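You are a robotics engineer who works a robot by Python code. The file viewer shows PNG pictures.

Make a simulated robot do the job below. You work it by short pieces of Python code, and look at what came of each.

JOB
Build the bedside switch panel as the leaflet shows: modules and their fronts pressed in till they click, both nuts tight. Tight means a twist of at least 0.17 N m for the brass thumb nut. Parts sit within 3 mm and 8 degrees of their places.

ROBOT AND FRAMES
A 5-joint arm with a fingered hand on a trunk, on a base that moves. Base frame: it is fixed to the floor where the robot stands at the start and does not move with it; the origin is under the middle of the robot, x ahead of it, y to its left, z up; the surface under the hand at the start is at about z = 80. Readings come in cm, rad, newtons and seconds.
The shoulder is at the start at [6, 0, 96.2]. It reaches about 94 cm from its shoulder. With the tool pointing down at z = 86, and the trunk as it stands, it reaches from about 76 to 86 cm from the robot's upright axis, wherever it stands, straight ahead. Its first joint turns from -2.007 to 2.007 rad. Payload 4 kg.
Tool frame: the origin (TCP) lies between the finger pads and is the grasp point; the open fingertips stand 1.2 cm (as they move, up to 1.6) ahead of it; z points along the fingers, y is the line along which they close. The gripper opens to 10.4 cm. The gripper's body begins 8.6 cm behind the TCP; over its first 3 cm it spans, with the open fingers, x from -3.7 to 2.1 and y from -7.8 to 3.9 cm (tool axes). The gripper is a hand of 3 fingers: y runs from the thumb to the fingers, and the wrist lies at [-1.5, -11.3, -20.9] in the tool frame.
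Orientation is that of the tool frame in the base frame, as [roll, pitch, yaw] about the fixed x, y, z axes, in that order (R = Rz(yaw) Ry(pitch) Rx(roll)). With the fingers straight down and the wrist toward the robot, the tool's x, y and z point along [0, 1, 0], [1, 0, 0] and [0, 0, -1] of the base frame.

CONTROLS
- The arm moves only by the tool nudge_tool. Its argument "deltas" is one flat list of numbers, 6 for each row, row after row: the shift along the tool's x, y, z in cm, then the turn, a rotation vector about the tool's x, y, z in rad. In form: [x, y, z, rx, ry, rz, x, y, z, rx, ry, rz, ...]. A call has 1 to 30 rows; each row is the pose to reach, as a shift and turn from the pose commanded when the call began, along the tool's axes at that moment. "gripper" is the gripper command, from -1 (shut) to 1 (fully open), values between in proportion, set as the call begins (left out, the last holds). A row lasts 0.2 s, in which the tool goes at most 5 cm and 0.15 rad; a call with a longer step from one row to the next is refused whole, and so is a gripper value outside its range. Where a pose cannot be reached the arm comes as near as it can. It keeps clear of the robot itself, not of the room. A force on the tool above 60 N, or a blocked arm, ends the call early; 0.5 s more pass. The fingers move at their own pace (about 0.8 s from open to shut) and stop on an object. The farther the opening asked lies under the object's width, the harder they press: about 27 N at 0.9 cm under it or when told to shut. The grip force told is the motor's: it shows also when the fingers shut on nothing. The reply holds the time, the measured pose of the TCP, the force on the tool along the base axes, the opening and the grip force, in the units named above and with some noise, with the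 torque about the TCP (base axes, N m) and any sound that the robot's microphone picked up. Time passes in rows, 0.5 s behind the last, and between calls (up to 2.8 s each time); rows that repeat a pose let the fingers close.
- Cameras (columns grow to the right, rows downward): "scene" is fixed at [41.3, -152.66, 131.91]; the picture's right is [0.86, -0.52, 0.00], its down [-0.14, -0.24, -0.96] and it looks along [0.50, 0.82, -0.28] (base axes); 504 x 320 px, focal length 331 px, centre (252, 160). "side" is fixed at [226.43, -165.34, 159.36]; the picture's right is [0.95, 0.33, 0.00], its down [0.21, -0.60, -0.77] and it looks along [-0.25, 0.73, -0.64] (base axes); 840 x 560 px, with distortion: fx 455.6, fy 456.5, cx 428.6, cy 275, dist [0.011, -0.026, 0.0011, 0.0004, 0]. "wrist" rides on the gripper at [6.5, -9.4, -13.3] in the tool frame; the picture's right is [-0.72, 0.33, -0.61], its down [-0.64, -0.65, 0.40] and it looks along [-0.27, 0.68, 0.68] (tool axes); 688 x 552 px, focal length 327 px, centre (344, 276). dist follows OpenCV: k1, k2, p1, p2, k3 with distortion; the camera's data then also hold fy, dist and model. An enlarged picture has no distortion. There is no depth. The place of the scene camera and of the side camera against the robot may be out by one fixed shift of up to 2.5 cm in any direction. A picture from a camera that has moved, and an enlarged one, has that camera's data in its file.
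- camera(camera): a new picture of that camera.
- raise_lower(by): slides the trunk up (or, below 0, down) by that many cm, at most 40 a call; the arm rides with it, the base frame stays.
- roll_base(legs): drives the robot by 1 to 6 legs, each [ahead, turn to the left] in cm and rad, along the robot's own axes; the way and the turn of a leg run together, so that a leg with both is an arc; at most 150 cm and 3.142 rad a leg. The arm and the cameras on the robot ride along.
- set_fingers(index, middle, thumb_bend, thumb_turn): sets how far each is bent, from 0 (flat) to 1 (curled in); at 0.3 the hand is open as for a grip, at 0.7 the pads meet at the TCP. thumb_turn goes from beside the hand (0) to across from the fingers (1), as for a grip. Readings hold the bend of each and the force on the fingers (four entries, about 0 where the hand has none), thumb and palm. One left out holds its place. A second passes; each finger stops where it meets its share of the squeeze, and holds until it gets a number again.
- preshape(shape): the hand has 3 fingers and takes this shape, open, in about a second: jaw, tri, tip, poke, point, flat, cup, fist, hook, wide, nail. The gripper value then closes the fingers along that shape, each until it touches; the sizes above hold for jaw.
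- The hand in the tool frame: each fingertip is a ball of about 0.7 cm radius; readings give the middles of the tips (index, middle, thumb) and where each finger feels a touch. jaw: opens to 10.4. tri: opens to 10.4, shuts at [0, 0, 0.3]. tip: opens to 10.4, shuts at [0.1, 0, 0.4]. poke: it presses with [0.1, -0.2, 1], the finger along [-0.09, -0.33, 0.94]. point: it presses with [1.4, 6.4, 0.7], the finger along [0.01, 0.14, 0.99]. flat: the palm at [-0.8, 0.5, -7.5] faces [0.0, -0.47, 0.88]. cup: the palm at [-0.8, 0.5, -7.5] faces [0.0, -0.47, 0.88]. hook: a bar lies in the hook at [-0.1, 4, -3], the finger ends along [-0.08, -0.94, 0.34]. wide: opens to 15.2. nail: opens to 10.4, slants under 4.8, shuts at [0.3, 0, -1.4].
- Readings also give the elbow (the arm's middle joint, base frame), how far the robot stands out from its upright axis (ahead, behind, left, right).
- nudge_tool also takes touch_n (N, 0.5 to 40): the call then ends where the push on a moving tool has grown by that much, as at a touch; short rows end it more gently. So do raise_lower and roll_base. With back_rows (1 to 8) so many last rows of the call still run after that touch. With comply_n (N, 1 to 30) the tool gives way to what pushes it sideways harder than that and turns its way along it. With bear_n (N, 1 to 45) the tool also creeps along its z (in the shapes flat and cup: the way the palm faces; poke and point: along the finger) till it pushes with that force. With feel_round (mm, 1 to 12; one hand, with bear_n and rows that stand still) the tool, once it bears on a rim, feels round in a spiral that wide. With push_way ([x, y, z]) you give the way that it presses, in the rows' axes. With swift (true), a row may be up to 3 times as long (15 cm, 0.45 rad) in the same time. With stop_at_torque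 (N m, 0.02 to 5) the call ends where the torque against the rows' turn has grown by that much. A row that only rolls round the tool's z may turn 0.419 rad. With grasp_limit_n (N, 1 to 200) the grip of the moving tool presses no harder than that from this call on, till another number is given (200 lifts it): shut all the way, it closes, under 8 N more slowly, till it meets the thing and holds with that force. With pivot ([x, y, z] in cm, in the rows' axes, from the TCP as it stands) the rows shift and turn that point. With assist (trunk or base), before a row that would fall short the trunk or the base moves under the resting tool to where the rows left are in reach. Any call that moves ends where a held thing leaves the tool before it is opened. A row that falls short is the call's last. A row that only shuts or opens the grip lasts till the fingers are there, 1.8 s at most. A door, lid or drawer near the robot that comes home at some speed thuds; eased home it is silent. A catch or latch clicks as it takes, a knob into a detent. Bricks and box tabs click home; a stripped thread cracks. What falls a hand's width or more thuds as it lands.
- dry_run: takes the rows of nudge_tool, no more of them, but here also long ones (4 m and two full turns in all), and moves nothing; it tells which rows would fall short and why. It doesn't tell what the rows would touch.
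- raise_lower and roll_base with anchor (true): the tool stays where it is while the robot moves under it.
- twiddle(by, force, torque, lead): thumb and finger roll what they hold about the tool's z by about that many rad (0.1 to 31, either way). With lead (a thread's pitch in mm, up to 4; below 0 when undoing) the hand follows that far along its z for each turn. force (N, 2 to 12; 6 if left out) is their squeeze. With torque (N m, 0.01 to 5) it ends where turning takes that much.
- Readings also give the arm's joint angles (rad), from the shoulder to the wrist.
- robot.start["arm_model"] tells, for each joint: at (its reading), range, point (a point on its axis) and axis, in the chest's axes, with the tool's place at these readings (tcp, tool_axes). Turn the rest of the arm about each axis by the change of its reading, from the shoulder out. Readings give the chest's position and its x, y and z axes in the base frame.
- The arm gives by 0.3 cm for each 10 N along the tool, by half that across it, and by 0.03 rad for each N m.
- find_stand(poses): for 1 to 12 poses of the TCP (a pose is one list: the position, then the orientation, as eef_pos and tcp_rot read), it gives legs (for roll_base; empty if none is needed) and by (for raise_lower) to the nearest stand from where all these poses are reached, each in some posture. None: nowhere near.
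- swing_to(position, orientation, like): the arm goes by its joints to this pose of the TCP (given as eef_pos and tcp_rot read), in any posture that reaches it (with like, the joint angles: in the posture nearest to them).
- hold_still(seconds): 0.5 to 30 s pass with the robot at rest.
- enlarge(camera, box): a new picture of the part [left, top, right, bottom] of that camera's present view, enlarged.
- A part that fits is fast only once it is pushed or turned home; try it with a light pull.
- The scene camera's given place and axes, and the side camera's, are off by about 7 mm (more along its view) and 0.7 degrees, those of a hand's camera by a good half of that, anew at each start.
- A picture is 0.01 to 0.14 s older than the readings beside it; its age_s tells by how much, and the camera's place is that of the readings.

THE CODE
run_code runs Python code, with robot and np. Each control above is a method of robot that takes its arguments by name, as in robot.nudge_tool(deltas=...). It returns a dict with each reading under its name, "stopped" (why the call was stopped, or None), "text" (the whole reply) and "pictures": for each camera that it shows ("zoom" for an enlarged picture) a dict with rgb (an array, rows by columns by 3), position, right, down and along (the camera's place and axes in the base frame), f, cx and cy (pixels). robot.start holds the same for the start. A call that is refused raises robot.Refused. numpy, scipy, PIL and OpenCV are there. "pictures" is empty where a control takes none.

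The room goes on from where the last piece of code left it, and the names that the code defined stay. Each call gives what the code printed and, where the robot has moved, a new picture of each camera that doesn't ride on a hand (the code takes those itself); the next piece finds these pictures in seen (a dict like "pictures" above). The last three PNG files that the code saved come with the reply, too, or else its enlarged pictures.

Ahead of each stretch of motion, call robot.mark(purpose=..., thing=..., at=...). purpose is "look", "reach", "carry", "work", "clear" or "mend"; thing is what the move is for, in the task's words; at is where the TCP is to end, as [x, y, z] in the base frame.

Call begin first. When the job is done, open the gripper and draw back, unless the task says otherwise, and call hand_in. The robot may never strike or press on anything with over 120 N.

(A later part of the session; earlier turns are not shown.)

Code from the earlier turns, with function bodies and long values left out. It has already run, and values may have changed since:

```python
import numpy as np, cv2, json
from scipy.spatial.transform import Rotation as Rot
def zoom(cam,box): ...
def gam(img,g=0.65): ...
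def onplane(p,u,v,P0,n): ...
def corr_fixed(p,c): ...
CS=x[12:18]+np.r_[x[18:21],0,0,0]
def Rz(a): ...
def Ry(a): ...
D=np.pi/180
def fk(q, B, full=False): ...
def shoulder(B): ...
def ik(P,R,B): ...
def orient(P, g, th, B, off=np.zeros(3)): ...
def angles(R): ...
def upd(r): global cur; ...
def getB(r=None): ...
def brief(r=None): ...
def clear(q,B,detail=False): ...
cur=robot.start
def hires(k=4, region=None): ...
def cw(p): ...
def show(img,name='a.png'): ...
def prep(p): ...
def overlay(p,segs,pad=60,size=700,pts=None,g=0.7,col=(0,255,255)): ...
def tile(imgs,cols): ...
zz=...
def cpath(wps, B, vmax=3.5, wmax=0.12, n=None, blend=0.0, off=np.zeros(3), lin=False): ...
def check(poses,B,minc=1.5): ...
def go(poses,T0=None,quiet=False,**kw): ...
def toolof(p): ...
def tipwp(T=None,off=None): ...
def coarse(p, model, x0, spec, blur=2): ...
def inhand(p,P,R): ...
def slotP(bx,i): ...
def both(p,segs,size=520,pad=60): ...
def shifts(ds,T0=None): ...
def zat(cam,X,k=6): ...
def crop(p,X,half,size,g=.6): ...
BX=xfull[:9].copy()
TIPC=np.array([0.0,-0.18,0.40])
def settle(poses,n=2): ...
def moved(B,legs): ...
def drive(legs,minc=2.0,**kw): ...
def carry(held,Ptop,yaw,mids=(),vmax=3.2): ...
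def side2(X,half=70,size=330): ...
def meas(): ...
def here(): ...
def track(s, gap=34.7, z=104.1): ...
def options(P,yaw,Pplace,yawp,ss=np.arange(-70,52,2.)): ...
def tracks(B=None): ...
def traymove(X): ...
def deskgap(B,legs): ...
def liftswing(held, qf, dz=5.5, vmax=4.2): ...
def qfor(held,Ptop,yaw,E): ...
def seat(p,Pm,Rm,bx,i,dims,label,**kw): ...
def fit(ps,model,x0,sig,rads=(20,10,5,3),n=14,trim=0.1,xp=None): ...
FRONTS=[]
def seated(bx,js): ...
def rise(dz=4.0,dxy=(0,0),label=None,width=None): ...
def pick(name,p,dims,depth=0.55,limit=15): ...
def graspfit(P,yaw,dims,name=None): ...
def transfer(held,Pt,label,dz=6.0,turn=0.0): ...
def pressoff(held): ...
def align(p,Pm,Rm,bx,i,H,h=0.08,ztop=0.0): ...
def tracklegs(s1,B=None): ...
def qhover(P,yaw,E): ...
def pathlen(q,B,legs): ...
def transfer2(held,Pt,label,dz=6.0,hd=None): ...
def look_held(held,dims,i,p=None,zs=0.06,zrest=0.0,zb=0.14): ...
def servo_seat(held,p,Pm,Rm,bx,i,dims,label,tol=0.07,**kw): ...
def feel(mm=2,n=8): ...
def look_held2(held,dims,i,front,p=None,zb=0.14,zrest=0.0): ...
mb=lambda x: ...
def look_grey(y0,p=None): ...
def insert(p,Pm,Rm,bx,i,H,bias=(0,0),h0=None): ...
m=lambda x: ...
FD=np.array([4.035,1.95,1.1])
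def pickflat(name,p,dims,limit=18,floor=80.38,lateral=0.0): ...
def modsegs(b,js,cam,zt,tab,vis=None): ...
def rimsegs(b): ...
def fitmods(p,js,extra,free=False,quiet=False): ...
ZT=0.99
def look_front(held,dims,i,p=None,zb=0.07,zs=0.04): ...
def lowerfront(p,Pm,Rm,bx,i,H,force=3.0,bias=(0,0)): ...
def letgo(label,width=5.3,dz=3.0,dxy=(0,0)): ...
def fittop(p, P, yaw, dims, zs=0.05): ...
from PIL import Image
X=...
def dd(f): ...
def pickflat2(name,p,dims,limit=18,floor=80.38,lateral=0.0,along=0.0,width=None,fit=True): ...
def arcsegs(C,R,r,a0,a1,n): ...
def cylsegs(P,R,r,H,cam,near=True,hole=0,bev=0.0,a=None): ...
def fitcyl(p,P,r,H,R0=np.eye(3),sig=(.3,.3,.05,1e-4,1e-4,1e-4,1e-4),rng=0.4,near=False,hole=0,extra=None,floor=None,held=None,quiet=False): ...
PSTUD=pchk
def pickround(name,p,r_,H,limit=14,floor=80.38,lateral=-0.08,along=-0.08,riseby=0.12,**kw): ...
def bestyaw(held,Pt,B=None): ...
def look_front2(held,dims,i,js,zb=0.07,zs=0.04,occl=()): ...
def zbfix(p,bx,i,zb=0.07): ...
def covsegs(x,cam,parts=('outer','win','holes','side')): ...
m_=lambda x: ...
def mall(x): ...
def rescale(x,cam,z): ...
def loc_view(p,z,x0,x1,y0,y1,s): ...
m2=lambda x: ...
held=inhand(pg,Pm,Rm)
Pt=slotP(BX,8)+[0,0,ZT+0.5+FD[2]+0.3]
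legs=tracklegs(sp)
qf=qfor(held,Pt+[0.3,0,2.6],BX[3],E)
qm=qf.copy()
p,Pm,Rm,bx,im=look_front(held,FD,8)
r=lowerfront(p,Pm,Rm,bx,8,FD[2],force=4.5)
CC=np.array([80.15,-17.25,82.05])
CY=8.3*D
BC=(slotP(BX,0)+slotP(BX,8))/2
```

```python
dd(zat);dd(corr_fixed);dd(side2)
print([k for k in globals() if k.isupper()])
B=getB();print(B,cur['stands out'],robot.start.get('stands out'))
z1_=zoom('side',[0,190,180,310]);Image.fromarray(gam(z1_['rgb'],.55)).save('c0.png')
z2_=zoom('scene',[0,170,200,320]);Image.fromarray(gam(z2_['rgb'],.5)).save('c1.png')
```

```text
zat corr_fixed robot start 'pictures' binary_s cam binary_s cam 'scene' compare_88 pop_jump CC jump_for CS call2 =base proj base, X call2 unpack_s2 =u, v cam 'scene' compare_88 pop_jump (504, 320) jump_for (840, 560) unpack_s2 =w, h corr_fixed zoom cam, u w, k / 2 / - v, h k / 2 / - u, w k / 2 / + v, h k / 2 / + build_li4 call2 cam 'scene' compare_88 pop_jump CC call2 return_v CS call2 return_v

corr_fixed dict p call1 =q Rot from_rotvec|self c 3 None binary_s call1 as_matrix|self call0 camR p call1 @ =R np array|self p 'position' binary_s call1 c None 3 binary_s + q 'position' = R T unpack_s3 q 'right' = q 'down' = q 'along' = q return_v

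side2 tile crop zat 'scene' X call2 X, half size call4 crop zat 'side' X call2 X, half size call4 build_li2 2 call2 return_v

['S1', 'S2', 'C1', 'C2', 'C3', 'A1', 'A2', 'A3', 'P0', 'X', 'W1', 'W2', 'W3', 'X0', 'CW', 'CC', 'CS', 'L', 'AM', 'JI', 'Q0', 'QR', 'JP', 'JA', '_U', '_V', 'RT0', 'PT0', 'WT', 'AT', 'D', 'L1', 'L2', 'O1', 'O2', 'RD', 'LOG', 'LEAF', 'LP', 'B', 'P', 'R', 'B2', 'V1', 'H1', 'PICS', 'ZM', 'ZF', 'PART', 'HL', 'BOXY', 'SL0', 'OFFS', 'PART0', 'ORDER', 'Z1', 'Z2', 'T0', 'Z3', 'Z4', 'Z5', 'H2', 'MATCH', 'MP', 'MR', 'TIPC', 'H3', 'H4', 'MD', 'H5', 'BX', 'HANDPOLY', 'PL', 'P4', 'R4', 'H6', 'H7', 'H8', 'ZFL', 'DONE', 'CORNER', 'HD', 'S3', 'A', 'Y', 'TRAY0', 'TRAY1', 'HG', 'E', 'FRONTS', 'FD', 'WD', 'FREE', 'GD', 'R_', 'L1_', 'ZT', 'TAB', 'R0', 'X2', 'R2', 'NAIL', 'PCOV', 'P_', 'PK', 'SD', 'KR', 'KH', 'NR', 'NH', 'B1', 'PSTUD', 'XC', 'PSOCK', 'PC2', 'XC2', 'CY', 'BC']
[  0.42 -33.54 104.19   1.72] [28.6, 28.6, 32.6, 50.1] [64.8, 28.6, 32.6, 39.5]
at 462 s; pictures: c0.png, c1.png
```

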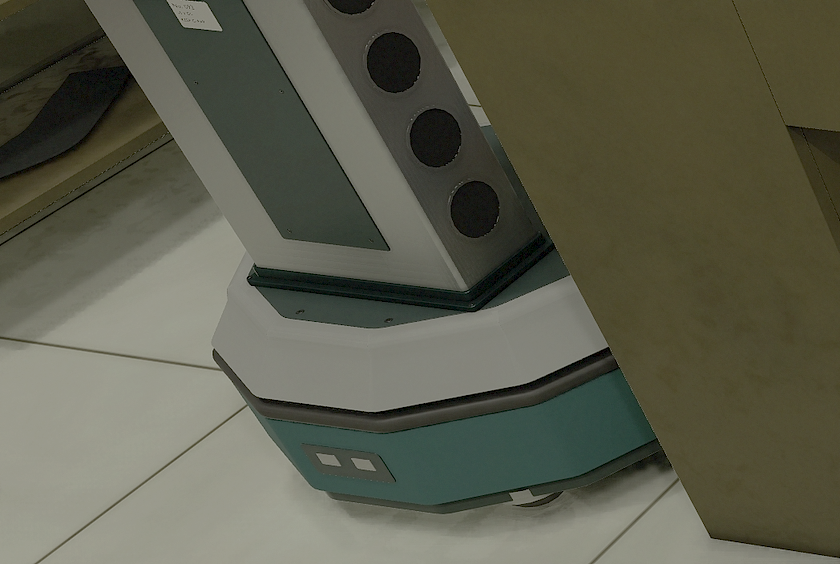

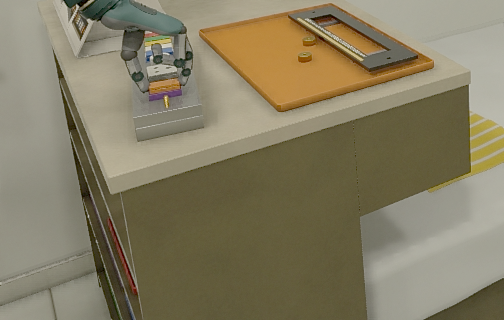

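```python
COV=np.array([80.15,-17.25,82.05])
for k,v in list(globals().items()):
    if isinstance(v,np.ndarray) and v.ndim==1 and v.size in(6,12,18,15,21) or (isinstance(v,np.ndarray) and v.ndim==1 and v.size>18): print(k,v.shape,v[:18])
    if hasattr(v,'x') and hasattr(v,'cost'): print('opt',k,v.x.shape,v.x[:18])
zz=corr_fixed(z1_,CS)
for z in (15,18,21,24):
    o=[]
    for (u_,v_) in [(213,353),(255,408),(378,428),(527,398),(612,362)]:
        X=onplane(zz,u_,v_,[0,0,z],[0,0,1]);l=Rz(B[3]).T@(X-[B[0],B[1],z]);o.append((round(l[0],1),round(l[1],1),round(np.hypot(l[0],l[1]),1)))
    print(z,[tuple(map(float,t)) for t in o])
X=onplane(zz,712,538,[0,0,0],[0,0,1]);print('cabinet corner',X)
```

```text
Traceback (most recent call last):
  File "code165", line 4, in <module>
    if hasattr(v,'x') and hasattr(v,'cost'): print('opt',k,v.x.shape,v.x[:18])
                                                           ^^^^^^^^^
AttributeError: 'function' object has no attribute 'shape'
at 462 s; pictures: none, as the robot has not moved
```

```python
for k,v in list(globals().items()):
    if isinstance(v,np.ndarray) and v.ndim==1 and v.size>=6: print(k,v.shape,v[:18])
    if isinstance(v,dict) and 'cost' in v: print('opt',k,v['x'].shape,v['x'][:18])
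zz=corr_fixed(z1_,CS)
for z in (15,18,21,24):
    o=[]
    for (u_,v_) in [(213,353),(255,408),(378,428),(527,398),(612,362)]:
        X=onplane(zz,u_,v_,[0,0,z],[0,0,1]);l=Rz(B[3]).T@(X-[B[0],B[1],z]);o.append((round(l[0],1),round(l[1],1),round(np.hypot(l[0],l[1]),1)))
    print(z,[tuple(map(float,t)) for t in o])
X=onplane(zz,712,538,[0,0,0],[0,0,1]);print('cabinet corner',X)
```

```text
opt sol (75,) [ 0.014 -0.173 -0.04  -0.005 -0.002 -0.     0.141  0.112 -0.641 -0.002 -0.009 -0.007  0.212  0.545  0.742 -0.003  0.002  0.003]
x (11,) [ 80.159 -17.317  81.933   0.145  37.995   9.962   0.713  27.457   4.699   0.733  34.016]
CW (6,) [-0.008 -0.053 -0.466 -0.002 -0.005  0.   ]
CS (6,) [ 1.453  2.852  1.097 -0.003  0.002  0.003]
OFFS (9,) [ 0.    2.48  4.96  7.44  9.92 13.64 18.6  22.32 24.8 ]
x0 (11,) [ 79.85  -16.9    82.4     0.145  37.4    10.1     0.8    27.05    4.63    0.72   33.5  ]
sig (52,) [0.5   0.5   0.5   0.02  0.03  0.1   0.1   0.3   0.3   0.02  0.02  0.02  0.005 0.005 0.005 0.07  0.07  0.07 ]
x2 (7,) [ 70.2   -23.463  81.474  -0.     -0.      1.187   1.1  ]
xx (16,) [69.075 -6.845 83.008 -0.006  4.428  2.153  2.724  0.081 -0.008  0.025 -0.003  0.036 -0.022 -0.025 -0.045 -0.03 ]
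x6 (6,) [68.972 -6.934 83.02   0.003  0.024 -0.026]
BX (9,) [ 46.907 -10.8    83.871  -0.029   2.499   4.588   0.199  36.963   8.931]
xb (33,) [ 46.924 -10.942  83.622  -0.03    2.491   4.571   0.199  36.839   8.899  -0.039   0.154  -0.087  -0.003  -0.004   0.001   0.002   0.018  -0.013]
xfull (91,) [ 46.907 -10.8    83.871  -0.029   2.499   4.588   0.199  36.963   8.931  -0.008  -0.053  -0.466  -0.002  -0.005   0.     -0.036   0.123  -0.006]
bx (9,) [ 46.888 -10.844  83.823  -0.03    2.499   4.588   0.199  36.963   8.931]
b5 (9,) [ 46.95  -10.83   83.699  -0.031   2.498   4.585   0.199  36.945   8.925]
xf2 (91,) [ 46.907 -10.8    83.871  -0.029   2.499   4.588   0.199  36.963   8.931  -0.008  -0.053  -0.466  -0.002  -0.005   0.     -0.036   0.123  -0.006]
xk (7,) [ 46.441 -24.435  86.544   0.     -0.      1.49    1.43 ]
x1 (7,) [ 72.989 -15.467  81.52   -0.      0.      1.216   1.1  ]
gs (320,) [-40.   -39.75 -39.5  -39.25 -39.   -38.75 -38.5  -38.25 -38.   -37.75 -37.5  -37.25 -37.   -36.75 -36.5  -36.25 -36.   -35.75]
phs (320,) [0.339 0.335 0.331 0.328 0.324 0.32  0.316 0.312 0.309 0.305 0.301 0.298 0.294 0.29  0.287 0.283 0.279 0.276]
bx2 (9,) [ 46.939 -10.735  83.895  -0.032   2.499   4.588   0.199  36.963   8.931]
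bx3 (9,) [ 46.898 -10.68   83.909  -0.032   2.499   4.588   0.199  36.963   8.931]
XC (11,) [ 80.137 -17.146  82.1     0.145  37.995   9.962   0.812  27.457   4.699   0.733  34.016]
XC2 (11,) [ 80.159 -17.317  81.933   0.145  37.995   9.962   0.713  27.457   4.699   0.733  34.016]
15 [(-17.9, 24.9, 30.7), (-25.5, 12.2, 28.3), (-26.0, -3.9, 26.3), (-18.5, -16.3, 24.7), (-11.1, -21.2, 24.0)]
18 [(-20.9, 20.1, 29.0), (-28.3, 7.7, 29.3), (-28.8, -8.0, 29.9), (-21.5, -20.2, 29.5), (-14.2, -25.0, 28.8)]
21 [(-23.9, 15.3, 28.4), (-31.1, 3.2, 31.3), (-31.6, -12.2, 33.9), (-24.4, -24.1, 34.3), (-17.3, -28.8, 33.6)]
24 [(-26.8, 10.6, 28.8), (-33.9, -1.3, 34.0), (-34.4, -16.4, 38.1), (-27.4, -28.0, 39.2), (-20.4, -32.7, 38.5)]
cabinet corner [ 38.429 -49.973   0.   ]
at 462 s; pictures: none, as the robot has not moved
```

```python
CC=np.array([0.141,0.112,-0.641,-0.002,-0.009,-0.007])+np.r_[CS[:3]-[0.212,0.545,0.742],0,0,0]
JAWC=np.array([0,-0.05,0.3])
def covstand(s,h):
    B1=track(s).copy();B1[3]=h*D
    G=COV-[0,0,.33]
    R1,p1=orient(G,CY,0,B1,JAWC)
    if R1 is None:return None
    q1=ik(G-R1@JAWC,R1,B1)
    G2=BC+[0,0,2.5]
    R2,p2=orient(G2,BX[3],0,B1,JAWC);q2=ik(G2-R2@JAWC,R2,B1)
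    Rc=R2@R1.T@Rz(CY)
    return s,h,round(p1/D,1),round(p2/D,1),'+y end up by deg',round(np.arcsin(Rc[2,1])/D,2),q1,q2,round(clear(q1,B1),1) if q1 is not None else None,round(clear(q2,B1),1),((R1@[0.6,5.9,0.3])[2]-(R1@[-1.1,5.9,0.4])[2]).round(2)
for s in (24,26,28,30,32,34,36,38,40,42):
    print(covstand(s,62))
print(tracks(getB()))
```

```text
(24, 62, np.float64(-2.4), np.float64(1.7), '+y end up by deg', np.float64(4.11), array([ 0.992,  1.152,  0.853,  0.49 , -0.069]), array([ 1.072,  0.223,  2.395, -0.123,  0.05 ]), np.float64(18.4), np.float64(15.8), np.float64(0.03))
(26, 62, np.float64(-3.4), np.float64(-0.0), '+y end up by deg', np.float64(3.39), array([ 1.017,  1.155,  0.846,  0.492, -0.099]), array([ 1.113,  0.228,  2.385, -0.117, -0.001]), np.float64(17.6), np.float64(15.3), np.float64(-0.0))
(28, 62, np.float64(-4.5), np.float64(-1.8), '+y end up by deg', np.float64(2.69), array([ 1.041,  1.161,  0.835,  0.496, -0.13 ]), array([ 1.153,  0.234,  2.374, -0.113, -0.052]), np.float64(16.7), np.float64(14.9), np.float64(-0.03))
(30, 62, np.float64(-5.5), np.float64(-3.5), '+y end up by deg', np.float64(2.02), array([ 1.065,  1.169,  0.82 ,  0.501, -0.16 ]), array([ 1.193,  0.242,  2.361, -0.109, -0.102]), np.float64(15.9), np.float64(14.5), np.float64(-0.06))
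(32, 62, np.float64(-6.6), np.float64(-5.2), '+y end up by deg', np.float64(1.37), array([ 1.089,  1.179,  0.8  ,  0.508, -0.19 ]), array([ 1.232,  0.252,  2.346, -0.107, -0.151]), np.float64(15.0), np.float64(14.1), np.float64(-0.1))
(34, 62, np.float64(-7.7), np.float64(-6.9), '+y end up by deg', np.float64(0.75), array([ 1.112,  1.191,  0.777,  0.516, -0.22 ]), array([ 1.27 ,  0.263,  2.33 , -0.106, -0.199]), np.float64(14.1), np.float64(13.7), np.float64(-0.13))
(36, 62, np.float64(-8.7), np.float64(-8.6), '+y end up by deg', np.float64(0.14), array([ 1.136,  1.206,  0.748,  0.526, -0.25 ]), array([ 1.307,  0.275,  2.311, -0.106, -0.246]), np.float64(13.2), np.float64(13.2), np.float64(-0.16))
(38, 62, np.float64(-9.8), np.float64(-10.2), '+y end up by deg', np.float64(-0.45), array([ 1.159,  1.224,  0.713,  0.539, -0.28 ]), array([ 1.343,  0.289,  2.292, -0.106, -0.292]), np.float64(12.3), np.float64(12.8), np.float64(-0.19))
(40, 62, np.float64(-10.9), np.float64(-11.9), '+y end up by deg', np.float64(-1.02), array([ 1.182,  1.246,  0.672,  0.555, -0.309]), array([ 1.378,  0.305,  2.271, -0.107, -0.337]), np.float64(11.4), np.float64(12.5), np.float64(-0.22))
(42, 62, np.float64(-11.9), np.float64(-13.5), '+y end up by deg', np.float64(-1.57), array([ 1.205,  1.273,  0.621,  0.574, -0.338]), array([ 1.412,  0.321,  2.248, -0.109, -0.38 ]), np.float64(10.4), np.float64(12.1), np.float64(-0.25))
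21.19999999999368
at 462 s; pictures: none, as the robot has not moved
```

```python
z1_=zoom('side',[0,0,330,300]);Image.fromarray(gam(z1_['rgb'],.55)).save('c0.png')
# stud against the fronts, from the kept picture over the red front
FR_=list(FRONTS);FRONTS[:]=[0,1,2,3,4]
PSTUD['held']=False
bxs,x,ms=fitmods(PSTUD,[0,1,2,3],None);FRONTS[:]=FR_
s0=slotP(bxs,0);Ps=s0+Rz(bxs[3])@[0,4.5,1.7]
xs,ss=fitcyl(PSTUD,Ps,0.25,1.7,sig=(.3,.3,.3,1e-4,1e-4,.05,1e-4),floor=bxs[2],rng=0.4,held=False)
print(Rz(bxs[3]).T@(xs[:3]-(slotP(bxs,0)+slotP(bxs,8))/2))
Image.fromarray(tile([both(PSTUD,ss,400,40)],1)).save('c1.png')
```

```text
mods [ 47.042 -10.638  84.21 ] -1.75  0.58 256 248 0.27
cyl [47.127 -6.12  85.91   0.    -0.     0.289  1.7  ] 1.0 12 12 0.2
[-0.053 17.012  1.7  ]
at 462 s; pictures: c0.png, c1.png
```

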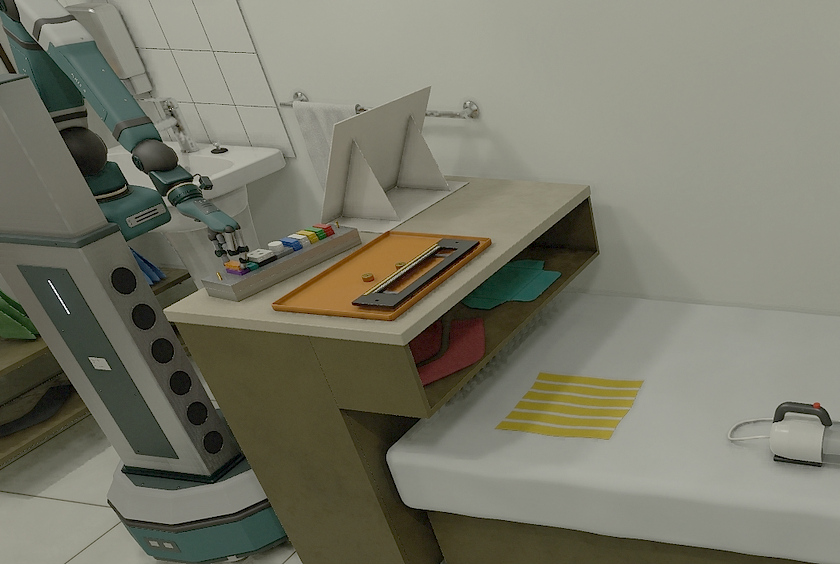

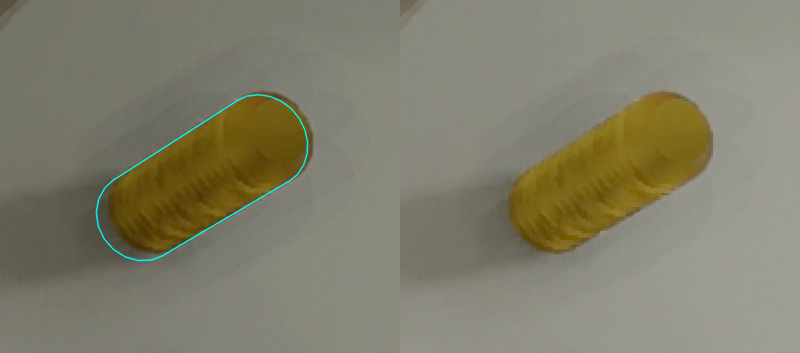

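```python
letgo('orange front',5.0,3.4)
POR=hires(4,[100,100,620,552])
robot.mark(purpose='reach',thing='cover plate',at=list(COV))
B=getB();legs=[[4.2,0],[2.9,(62*D-B[3])]];print(legs,deskgap(B,legs),moved(B,legs),tracks(moved(B,legs)))
drive(legs)
r=upd(robot.preshape(shape='jaw'));print(r['fingertips'],r['width'],r['eef_pos'])
Image.fromarray(crop(POR,slotP(BX,8)+[0,0,1.5],500,700)).save('c0.png')
```

```text
[[4.2, 0], [2.9, np.float64(-0.6381557509262328)]] 34.3 [  0.336 -26.587 104.19    1.082] 28.099999999993287
base [  0.28 -26.53] 63.01 planned [  0.336 -26.587] 62.0 off lane 0.59 stop None None
[[0.65, 5.65, 0.44], [-1.09, 5.32, 0.48], [0.06, -5.93, 0.22]] 9.65 [36.37, -54.97, 89.38]
at 468 s; pictures: scene, side, c0.png
```

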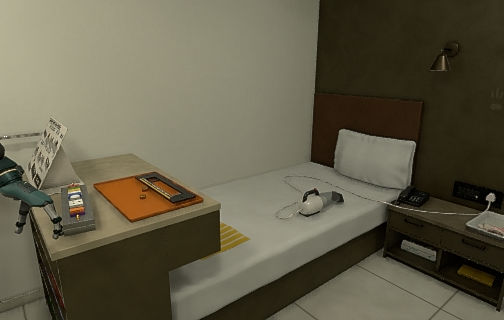

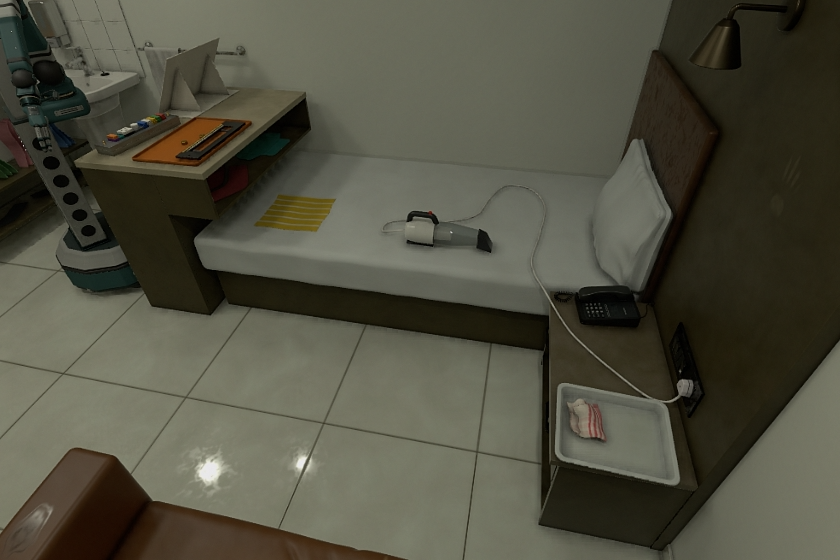

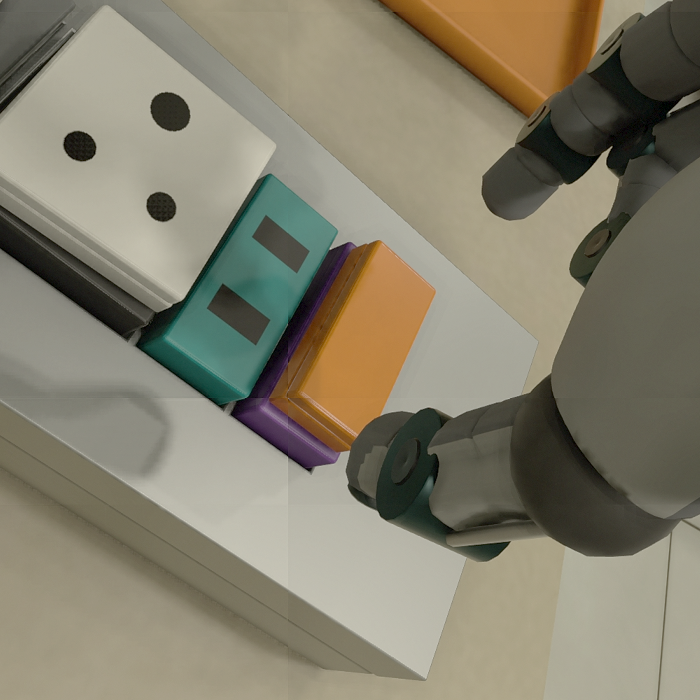

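```python
T0=here();w=tipwp(T0,JAWC);tg=(COV+[-0.1,0,2.6],CY,0.0)
poses=cpath([w,(np.array([74.5,-22.5,88.0]),CY-7*D,0.0),tg],getB(),vmax=4.4,blend=4,off=JAWC)
print(len(poses),check(poses,getB()))
robot.mark(purpose='reach',thing='cover plate',at=list(poses[-1][0]-[0,0,2.9]))
r=go(settle(poses,1),T0,gripper=1)
print(r['fingertips'])
p=hires(3);PC3=p;Image.fromarray(cv2.resize(gam(p['rgb'],.65),None,fx=.5,fy=.5,interpolation=cv2.INTER_AREA)).save('c0.png')
```

```text
23 17.127452654005133
t 475.3 P [ 80.09 -17.17  84.88] ang [ 8.198  0.091 -4.584] F [0.3, -0.8, -1.1] M [-0.02, 0.02, 0.01] w 9.72 gf 0.1 stop None {"joints allow a turn about the tool's z of": [0.0, 0.0], 'stops so far': 2}
[[0.58, 5.8, 0.31], [-1.13, 5.95, 0.42], [-0.03, -6.01, 0.15]]
at 477 s; pictures: scene, side, c0.png
```

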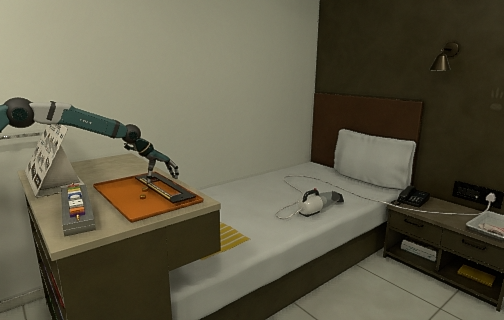

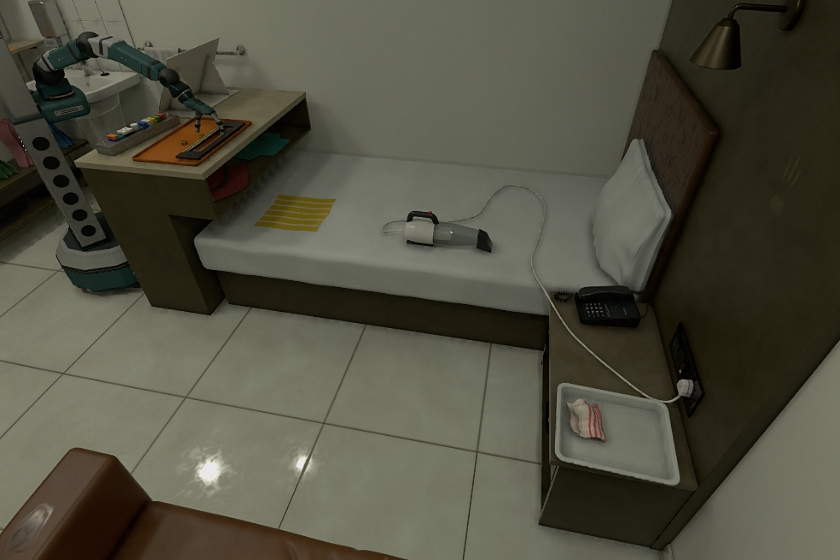

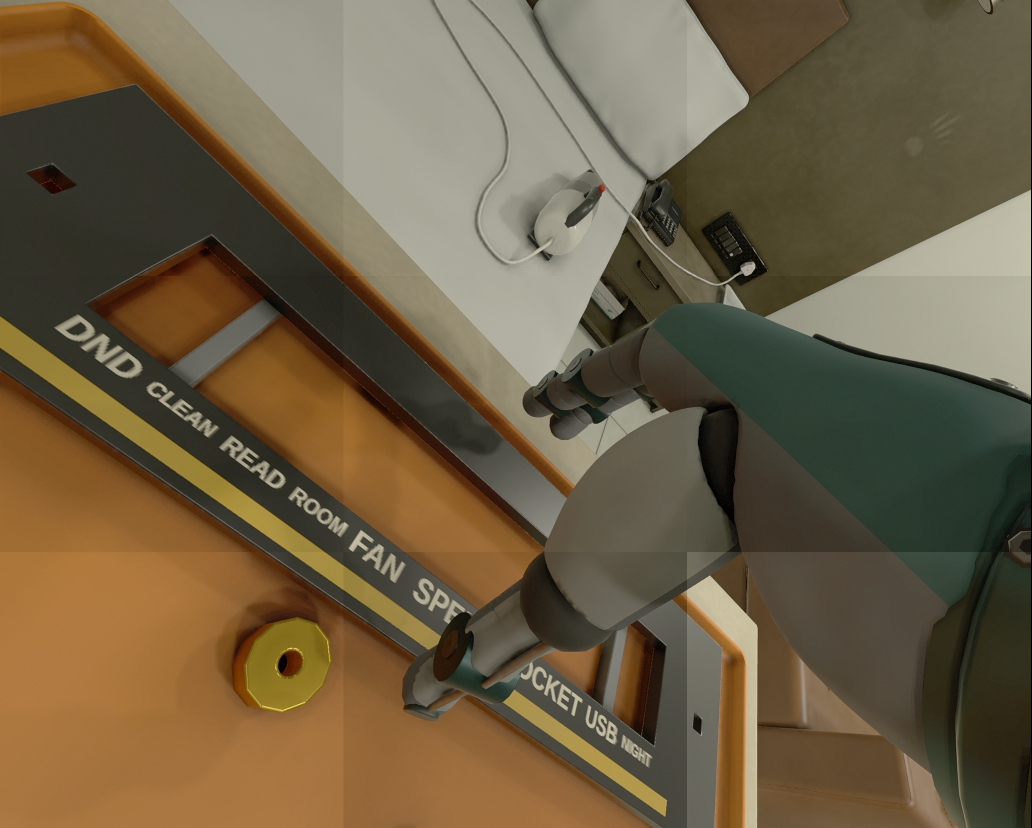

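```python
JAWPOLY=np.array([(505,400),(535,355),(585,340),(640,325),(690,293),(820,325),(1032,375),(1032,828),(935,828),(915,765),(825,695),(765,615),(735,565),(625,640),(590,660),(548,662),(528,705),(475,712),(425,732),(392,705),(402,655),(435,610),(512,568),(538,535),(565,475),(590,455),(520,460)])/1.5
def jawmask(p,extra=()):
    prep(p);k=p['f']/327.3;o=np.array([p['cx']-344*k,p['cy']-276*k]);m=np.zeros(p['rgb'].shape[:2],np.uint8)
    cv2.fillPoly(m,[(JAWPOLY*k+o).astype(np.int32)],1)
    for X in extra:
        cv2.fillPoly(m,[np.asarray(X).astype(np.int32)],1)
    p['_mask']=m;return m
CD=dict(L=37.995,W=9.962,H=0.71,wl=27.457,ww=4.699,hs=0.733,hd=34.016)
def rect3(P,R,a,b):
    c_=[P+R@np.array([i*a/2,j*b/2,0]) for i,j in((-1,-1),(1,-1),(1,1),(-1,1))];return [(c_[i],c_[(i+1)%4]) for i in range(4)]
def cov6(P,R,d=None,side=True):
    d=d or CD;s=rect3(P,R,d['W'],d['L'])+rect3(P,R,d['ww'],d['wl'])
    for k in(-1,1):s+=rect3(P+R@[0,k*d['hd']/2,0],R,d['hs'],d['hs'])
    if side:s.append((P+R@[-d['W']/2,-d['L']/2,-d['H']],P+R@[-d['W']/2,d['L']/2,-d['H']]))
    return s
def fitcov(p,P,R,free=False,rng=0.4,sig=(.3,.3,.3,.02,.02,.02),side=False):
    q=cw(p);keys=['L','W','wl','ww','hs']
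    def m(x):
        d=dict(CD);d.update(zip(keys,x[6:]));return cov6(np.array(x[:3]),Rot.from_rotvec(x[3:6]).as_matrix()@R,d,side)
    x=np.r_[P,0,0,0,[CD[k] for k in keys]];sc=0
    if rng:x,sc=coarse(q,m,x,{0:(rng,0.05),1:(rng,0.05),2:(rng*.5,0.1)})
    x,inf=fit(q,m,x,np.r_[sig,[.1 if free else 1e-4]*5],rads=(12,8,5,3),n=30,trim=0.04)
    R2=Rot.from_rotvec(x[3:6]).as_matrix()@R
    print('cover',x[:3],Rot.from_matrix(R2).as_euler('xyz',degrees=True),x[6:] if free else '',round(sc,2),inf['n'],inf['inl'],inf['med'])
    return x[:3],R2,m(x),x
jawmask(p)
Pc,Rc_,sg,x=fitcov(p,COV,Rz(CY))
Pc2,Rc2,sg2,x2=fitcov(p,Pc,Rc_,free=True,rng=0)
print(inhand(p,Pc,Rc_)[0])
Image.fromarray(overlay(cw(p),sg2,0,1000)).save('c0.png')
```

```text
cover [ 80.241 -17.424  81.998] [ 0.05  -0.604  8.3  ]  0.79 424 393 0.49
cover [ 80.235 -17.431  82.011] [ 0.102 -0.445  8.33 ] [37.961  9.998 27.453  4.698  0.758] 0 424 411 0.27
[0.005 0.037 2.922]
at 477 s; pictures: c0.png
```

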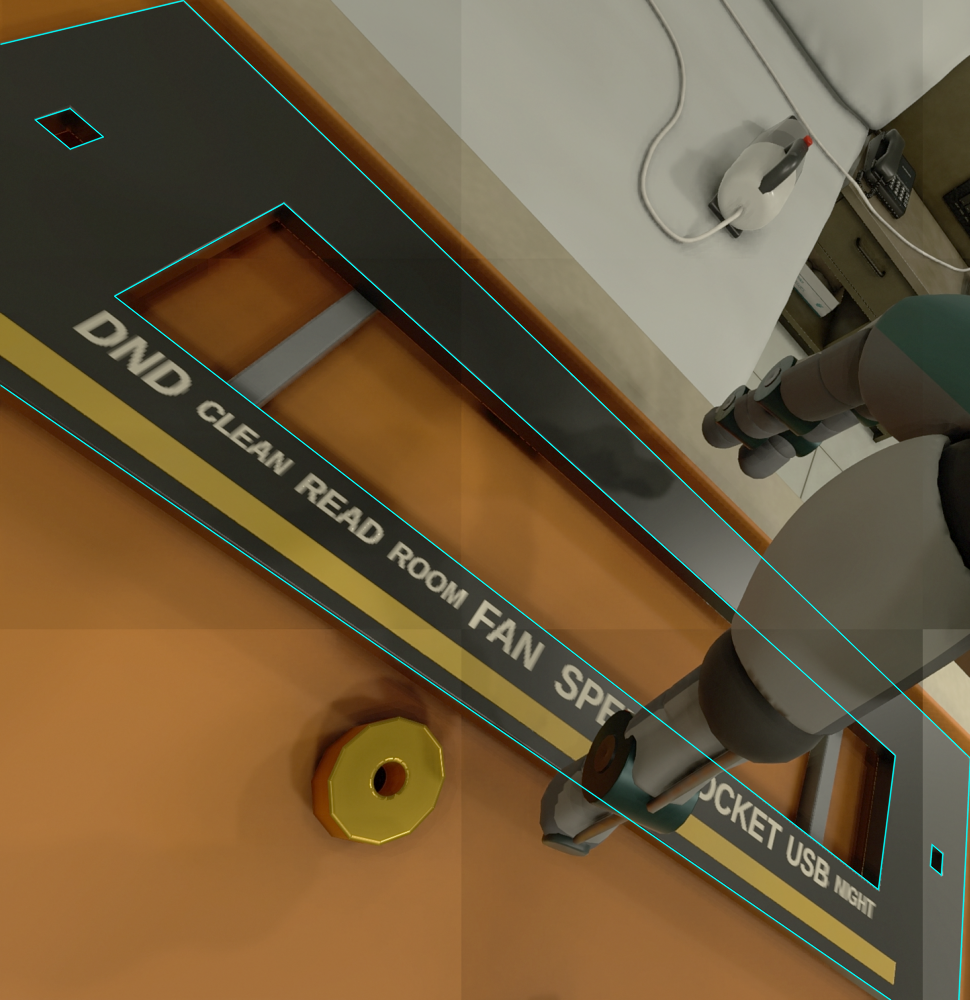

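```python
CD.update(W=10.0,L=37.97,hs=0.758)
JAWC=np.array([0,-0.1,0.3])
ax=Rz(CY)@[1,0,0];lat=Rz(CY)@[0,1,0]
T0=toolof(p);B=getB();w=tipwp(T0,JAWC);ph0=orient(w[0],w[1],w[2],B,JAWC)[1];dphi=angles(T0[1])[2]-ph0
G=np.array([Pc2[0],Pc2[1],0])+0.1*lat
seq=[(-0.1,84.2),(-0.18,83.4),(-0.2,82.8),(-0.22,82.45),(-0.25,82.15),(-0.36,81.95),(-0.48,81.8),(-0.56,81.68),(-0.58,81.6)]
poses=[]
for a_,z_ in seq:
    X=G+a_*ax+[0,0,z_];R_,_=orient(X,CY,-0.6*D,B,JAWC);R_=R_@Ry(dphi);poses.append((X-R_@JAWC,R_))
r=go(poses,T0,touch_n=4.0)
P,R=meas();print(P+R@JAWC,r['fingertips'])
```

```text
t 481.2 P [ 79.72 -17.48  82.15] ang [ 8.231 -1.005 -4.756] F [0.4, -0.1, 0.2] M [0.01, -0.01, 0.0] w 9.82 gf 0.0 stop stopped in row 9: the force on the tool changed by as much as was asked; the commanded pose now lies on the row's line, as far along as the tool got {'touch': [[0.66, 5.12, 0.15], None, None], "joints allow a turn about the tool's z of": [0.0, 0.0], 'stops so far': 2, 'stopped in row 9': "the force on the tool changed by as much as was asked; the commanded pose now lies on the row's line, as far along as the tool got"}
[ 79.697 -17.509  81.837] [[0.63, 5.85, 0.35], [-1.13, 5.95, 0.42], [-0.03, -6.01, 0.15]]
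at 481 s; pictures: scene, side
```

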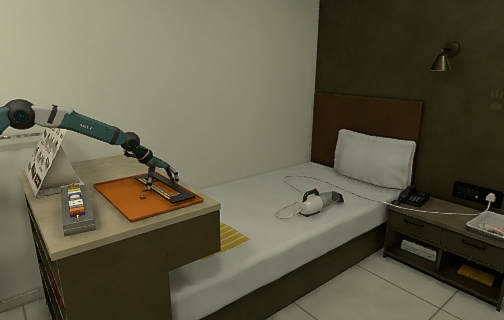

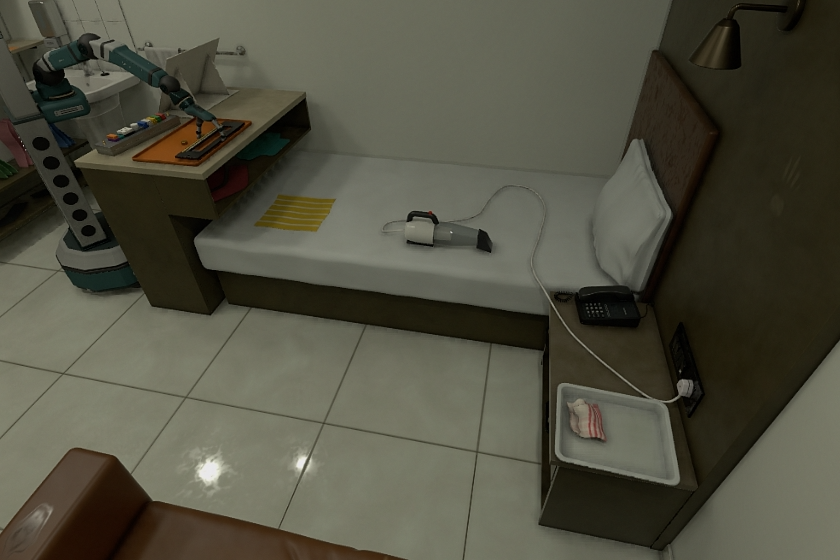

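```python
p=hires(3);jawmask(p)
Pc3,Rc3,sg,x=fitcov(p,Pc2-0.2*ax,Rz(CY))
print(inhand(p,Pc3,Rc3)[0],Rz(CY).T@(Pc3-Pc2),cur['bend'],cur['finger forces'])
z=zoom('wrist',[320,215,440,310]);a=gam(z['rgb'],.55)
z=zoom('wrist',[240,370,390,490]);b=gam(z['rgb'],.55)
Image.fromarray(tile([a,b],2)).save('c0.png')
zs=zoom('scene',[140,150,210,200]);Image.fromarray(gam(zs['rgb'],.6)).save('c1.png')
zs=zoom('side',[170,95,260,160]);Image.fromarray(gam(zs['rgb'],.6)).save('c2.png')
```

```text
cover [ 79.904 -17.4    81.941] [-0.054 -0.219  8.467]  0.77 417 398 0.34
[0.006 0.051 0.175] [-0.323  0.078 -0.07 ] [0.3, 0.3, 0.34, 0.97] [0.6, 0.0, 0.0, 0.0, 0.0, 0.0]
at 481 s; pictures: c0.png, c1.png, c2.png
```

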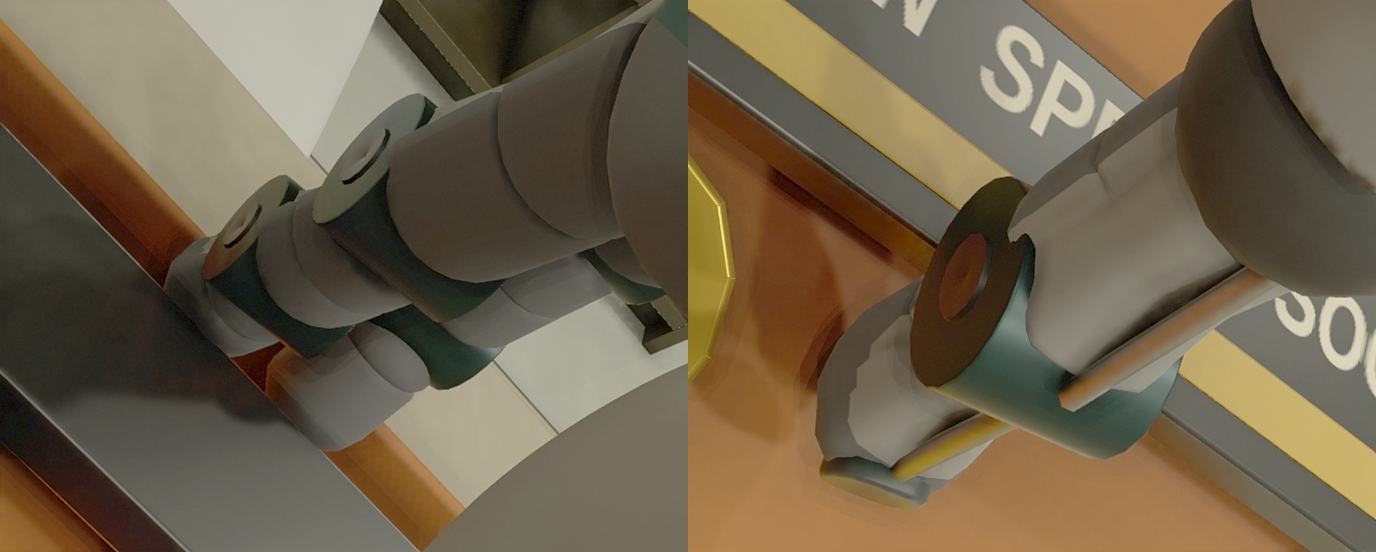

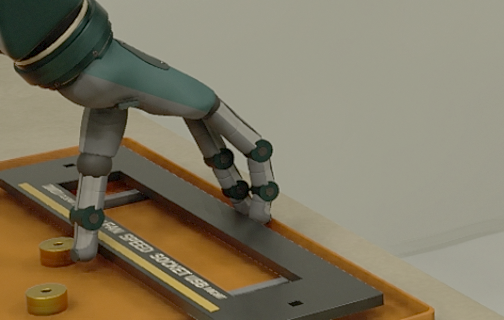

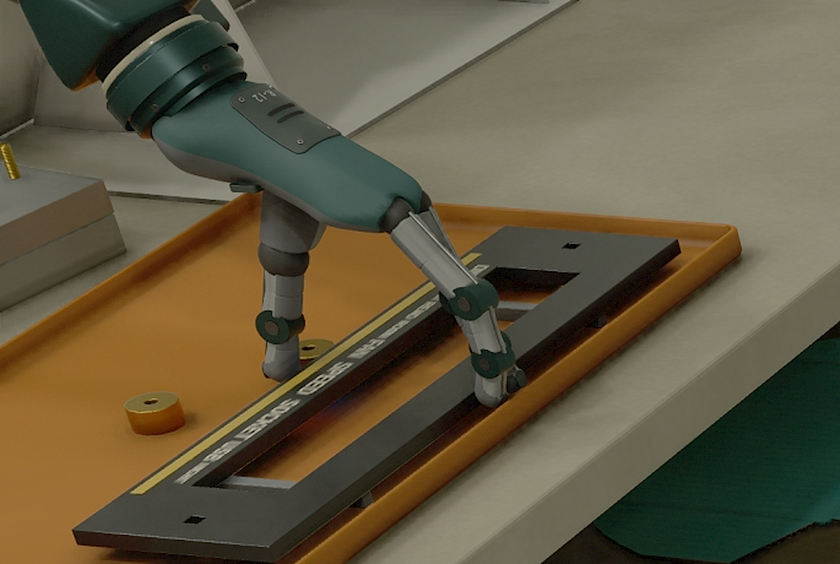

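```python
T0=toolof(p);w=tipwp(T0,JAWC);ph0=orient(w[0],w[1],w[2],B,JAWC)[1];dphi=angles(T0[1])[2]-ph0
poses=[]
for k in (0.4,0.8,1.0):
    X=w[0]+k*(np.array([0,0,-0.3])-0.05*ax);R_,_=orient(X,w[1],w[2]-k*0.7*D,B,JAWC);R_=R_@Ry(dphi);poses.append((X-R_@JAWC,R_))
r=go(poses,T0,touch_n=6.0)
r=upd(robot.nudge_tool(deltas=[0,0,0,0,0,0]*3,gripper=-1,grasp_limit_n=27));brief(r)
print(r['fingertips'],r['finger forces'])
p=hires(3);jawmask(p)
Pc3,Rc3,sg,x=fitcov(p,Pc3,Rz(CY))
held=inhand(p,Pc3,Rc3);print(held[0])
zs=zoom('side',[170,95,260,160]);Image.fromarray(gam(zs['rgb'],.6)).save('c2.png')
```

```text
t 482.1 P [ 79.64 -17.52  81.96] ang [ 8.279 -0.89  -4.756] F [1.3, 0.4, 0.8] M [-0.02, 0.02, -0.02] w 9.59 gf 0.1 stop None {'touch': [[0.58, 5.07, 0.02], None, None], "joints allow a turn about the tool's z of": [0.0, 0.0], 'stops so far': 2}
t 483.4 P [ 79.63 -17.46  82.06] ang [ 8.212 -0.776 -4.756] F [-0.5, 0.0, 1.5] M [0.0, 0.14, -0.01] w 9.29 gf 27.3 stop None {'mean force': [0.19, 0.08, 0.75], 'touch': [[0.51, 5.15, 0.0], [-1.12, 5.09, 0.39], [-0.08, -4.89, 0.01]], "joints allow a turn about the tool's z of": [0.0, 0.0], 'stops so far': 2}
[[0.6, 5.51, 0.29], [-1.18, 5.54, 0.36], [0.02, -5.37, 0.32]] [19.6, 8.7, 0.1, 0.1, 28.2, 0.1]
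cover [ 79.694 -17.597  82.014] [ 0.119 -0.171  8.385]  0.75 415 398 0.35
[ 0.03  -0.045  0.029]
at 483 s; pictures: scene, side, c2.png
```

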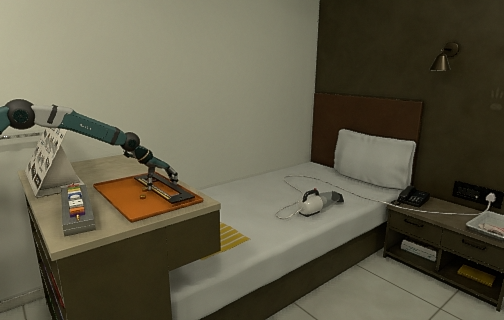

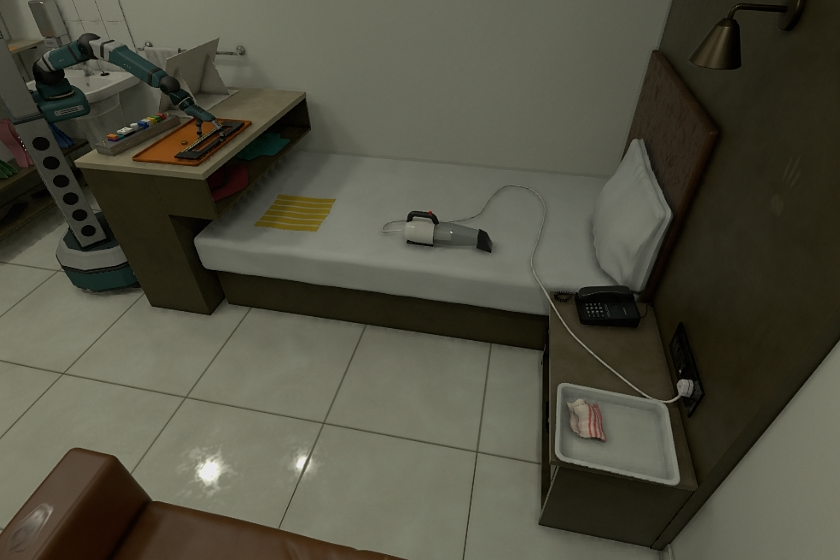

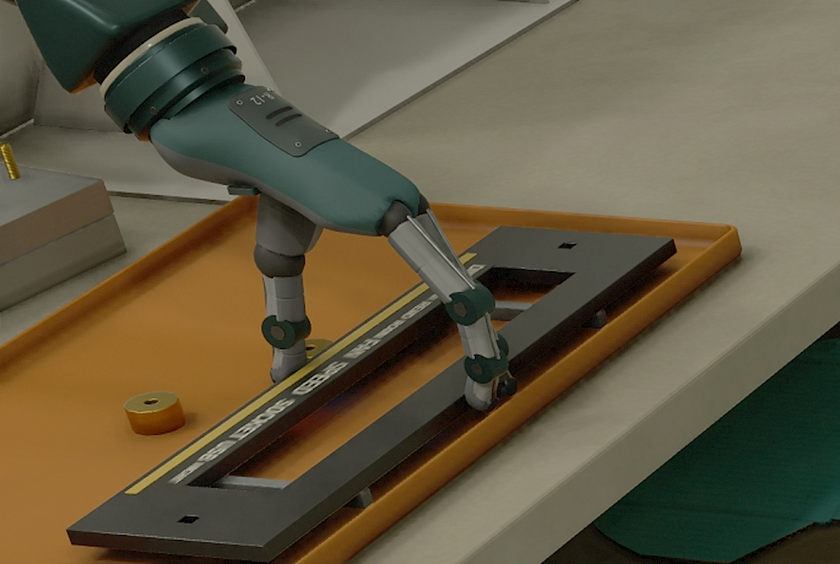

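```python
Pt=BC+[0,0,3.0]
robot.mark(purpose='carry',thing='cover plate',at=list(Pt))
poses,T0=shifts([(0,0,z) for z in (0.2,0.6,1.2,1.9,2.5,2.9,3.0,3.0,3.0)],toolof(p))
r=go(poses,T0)
print(r['fingertips'],r['finger forces'])
p=hires(3);jawmask(p);P,R=toolof(p)
Pc4,Rc4,sg,x=fitcov(p,P+R@held[0],R@held[1])
h2=inhand(p,Pc4,Rc4);print(h2[0],Rot.from_matrix(held[1].T@h2[1]).as_rotvec(degrees=True))
```

```text
t 486.0 P [ 79.66 -17.43  84.87] ang [ 8.343 -0.947 -4.871] F [0.0, 0.4, -1.0] M [-0.01, 0.05, 0.02] w 9.31 gf 27.0 stop None {'mean force': [0.02, -0.18, -1.31], 'touch': [[0.65, 5.03, -0.06], [-1.1, 5.06, 0.44], [-0.02, -4.92, -0.04]], "joints allow a turn about the tool's z of": [0.0, 0.0], 'stops so far': 2}
[[0.6, 5.51, 0.29], [-1.1, 5.63, 0.37], [0.02, -5.37, 0.32]] [20.5, 8.9, 0.0, 0.0, 29.3, 0.0]
cover [ 79.625 -16.52   84.703] [-1.167 -1.826  8.432]  0.5 163 145 0.66
[0.807 0.115 0.265] [-1.248 -1.42  -0.001]
at 486 s; pictures: scene, side, 1276_zoom.png, 1277_zoom.png, 1278_zoom.png
```

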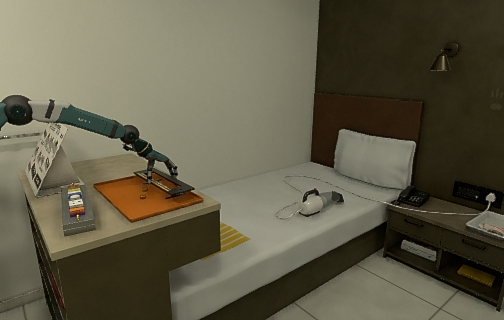

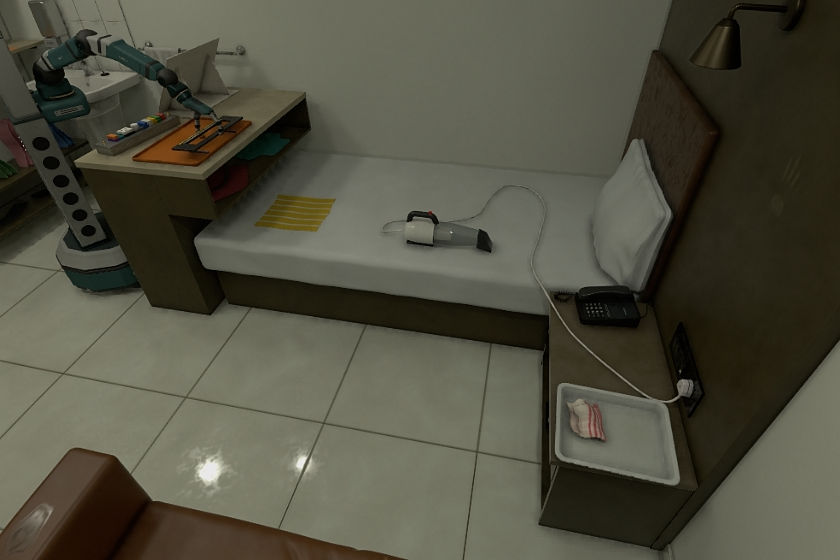

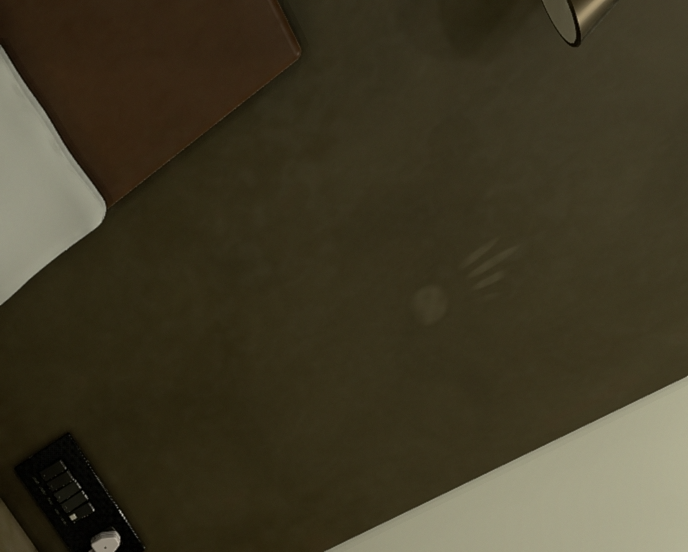

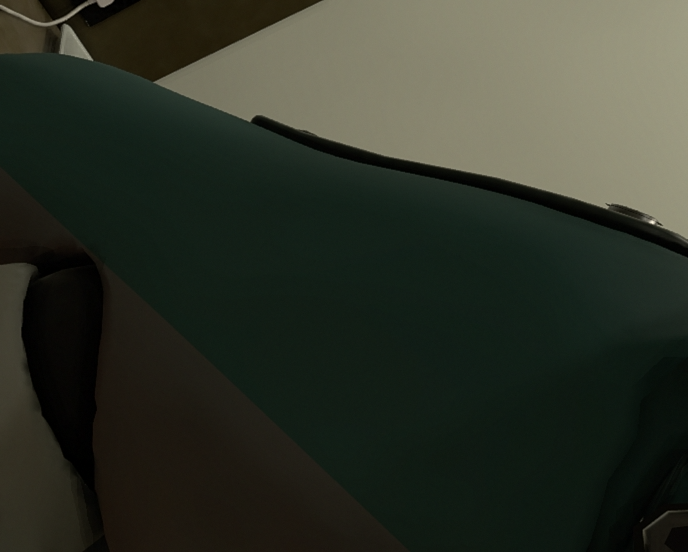

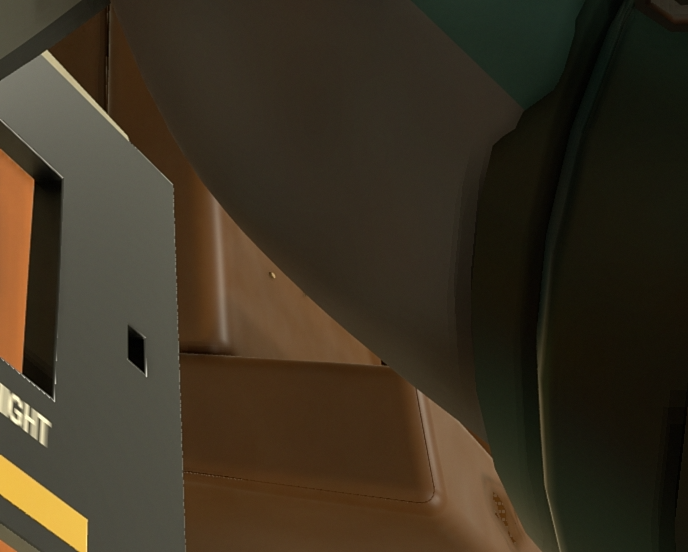

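```python
def fitcov2(p,P,R,rr=8,quiet=False):
    q=cw(p)
    def m(x):
        Rn=R@Rot.from_rotvec(x[3:6]).as_matrix();return cov6(np.array(x[:3]),Rn,None,False)
    x,sc=coarse(q,m,np.r_[P,0,0,0],{3:(rr*D,0.25*D),5:(1.0*D,0.25*D),2:(0.2,0.1)})
    return fitcov(p,x[:3],R@Rot.from_rotvec(x[3:6]).as_matrix(),rng=0.2)
Pc4,Rc4,sg,x=fitcov2(p,P+R@held[0],R@held[1],12)
h2=inhand(p,Pc4,Rc4);print(h2[0],Rot.from_matrix(held[1].T@h2[1]).as_rotvec(degrees=True))
Image.fromarray(overlay(cw(p),sg,0,900)).save('c0.png')
zs=zoom('side',[160,90,270,170]);Image.fromarray(gam(zs['rgb'],.6)).save('c2.png')
```

```text
cover [ 79.581 -17.29   84.961] [-1.221 -0.712  8.442]  0.74 416 400 0.32
[ 0.033 -0.035  0.067] [-1.303 -0.306  0.019]
at 486 s; pictures: c0.png, c2.png
```

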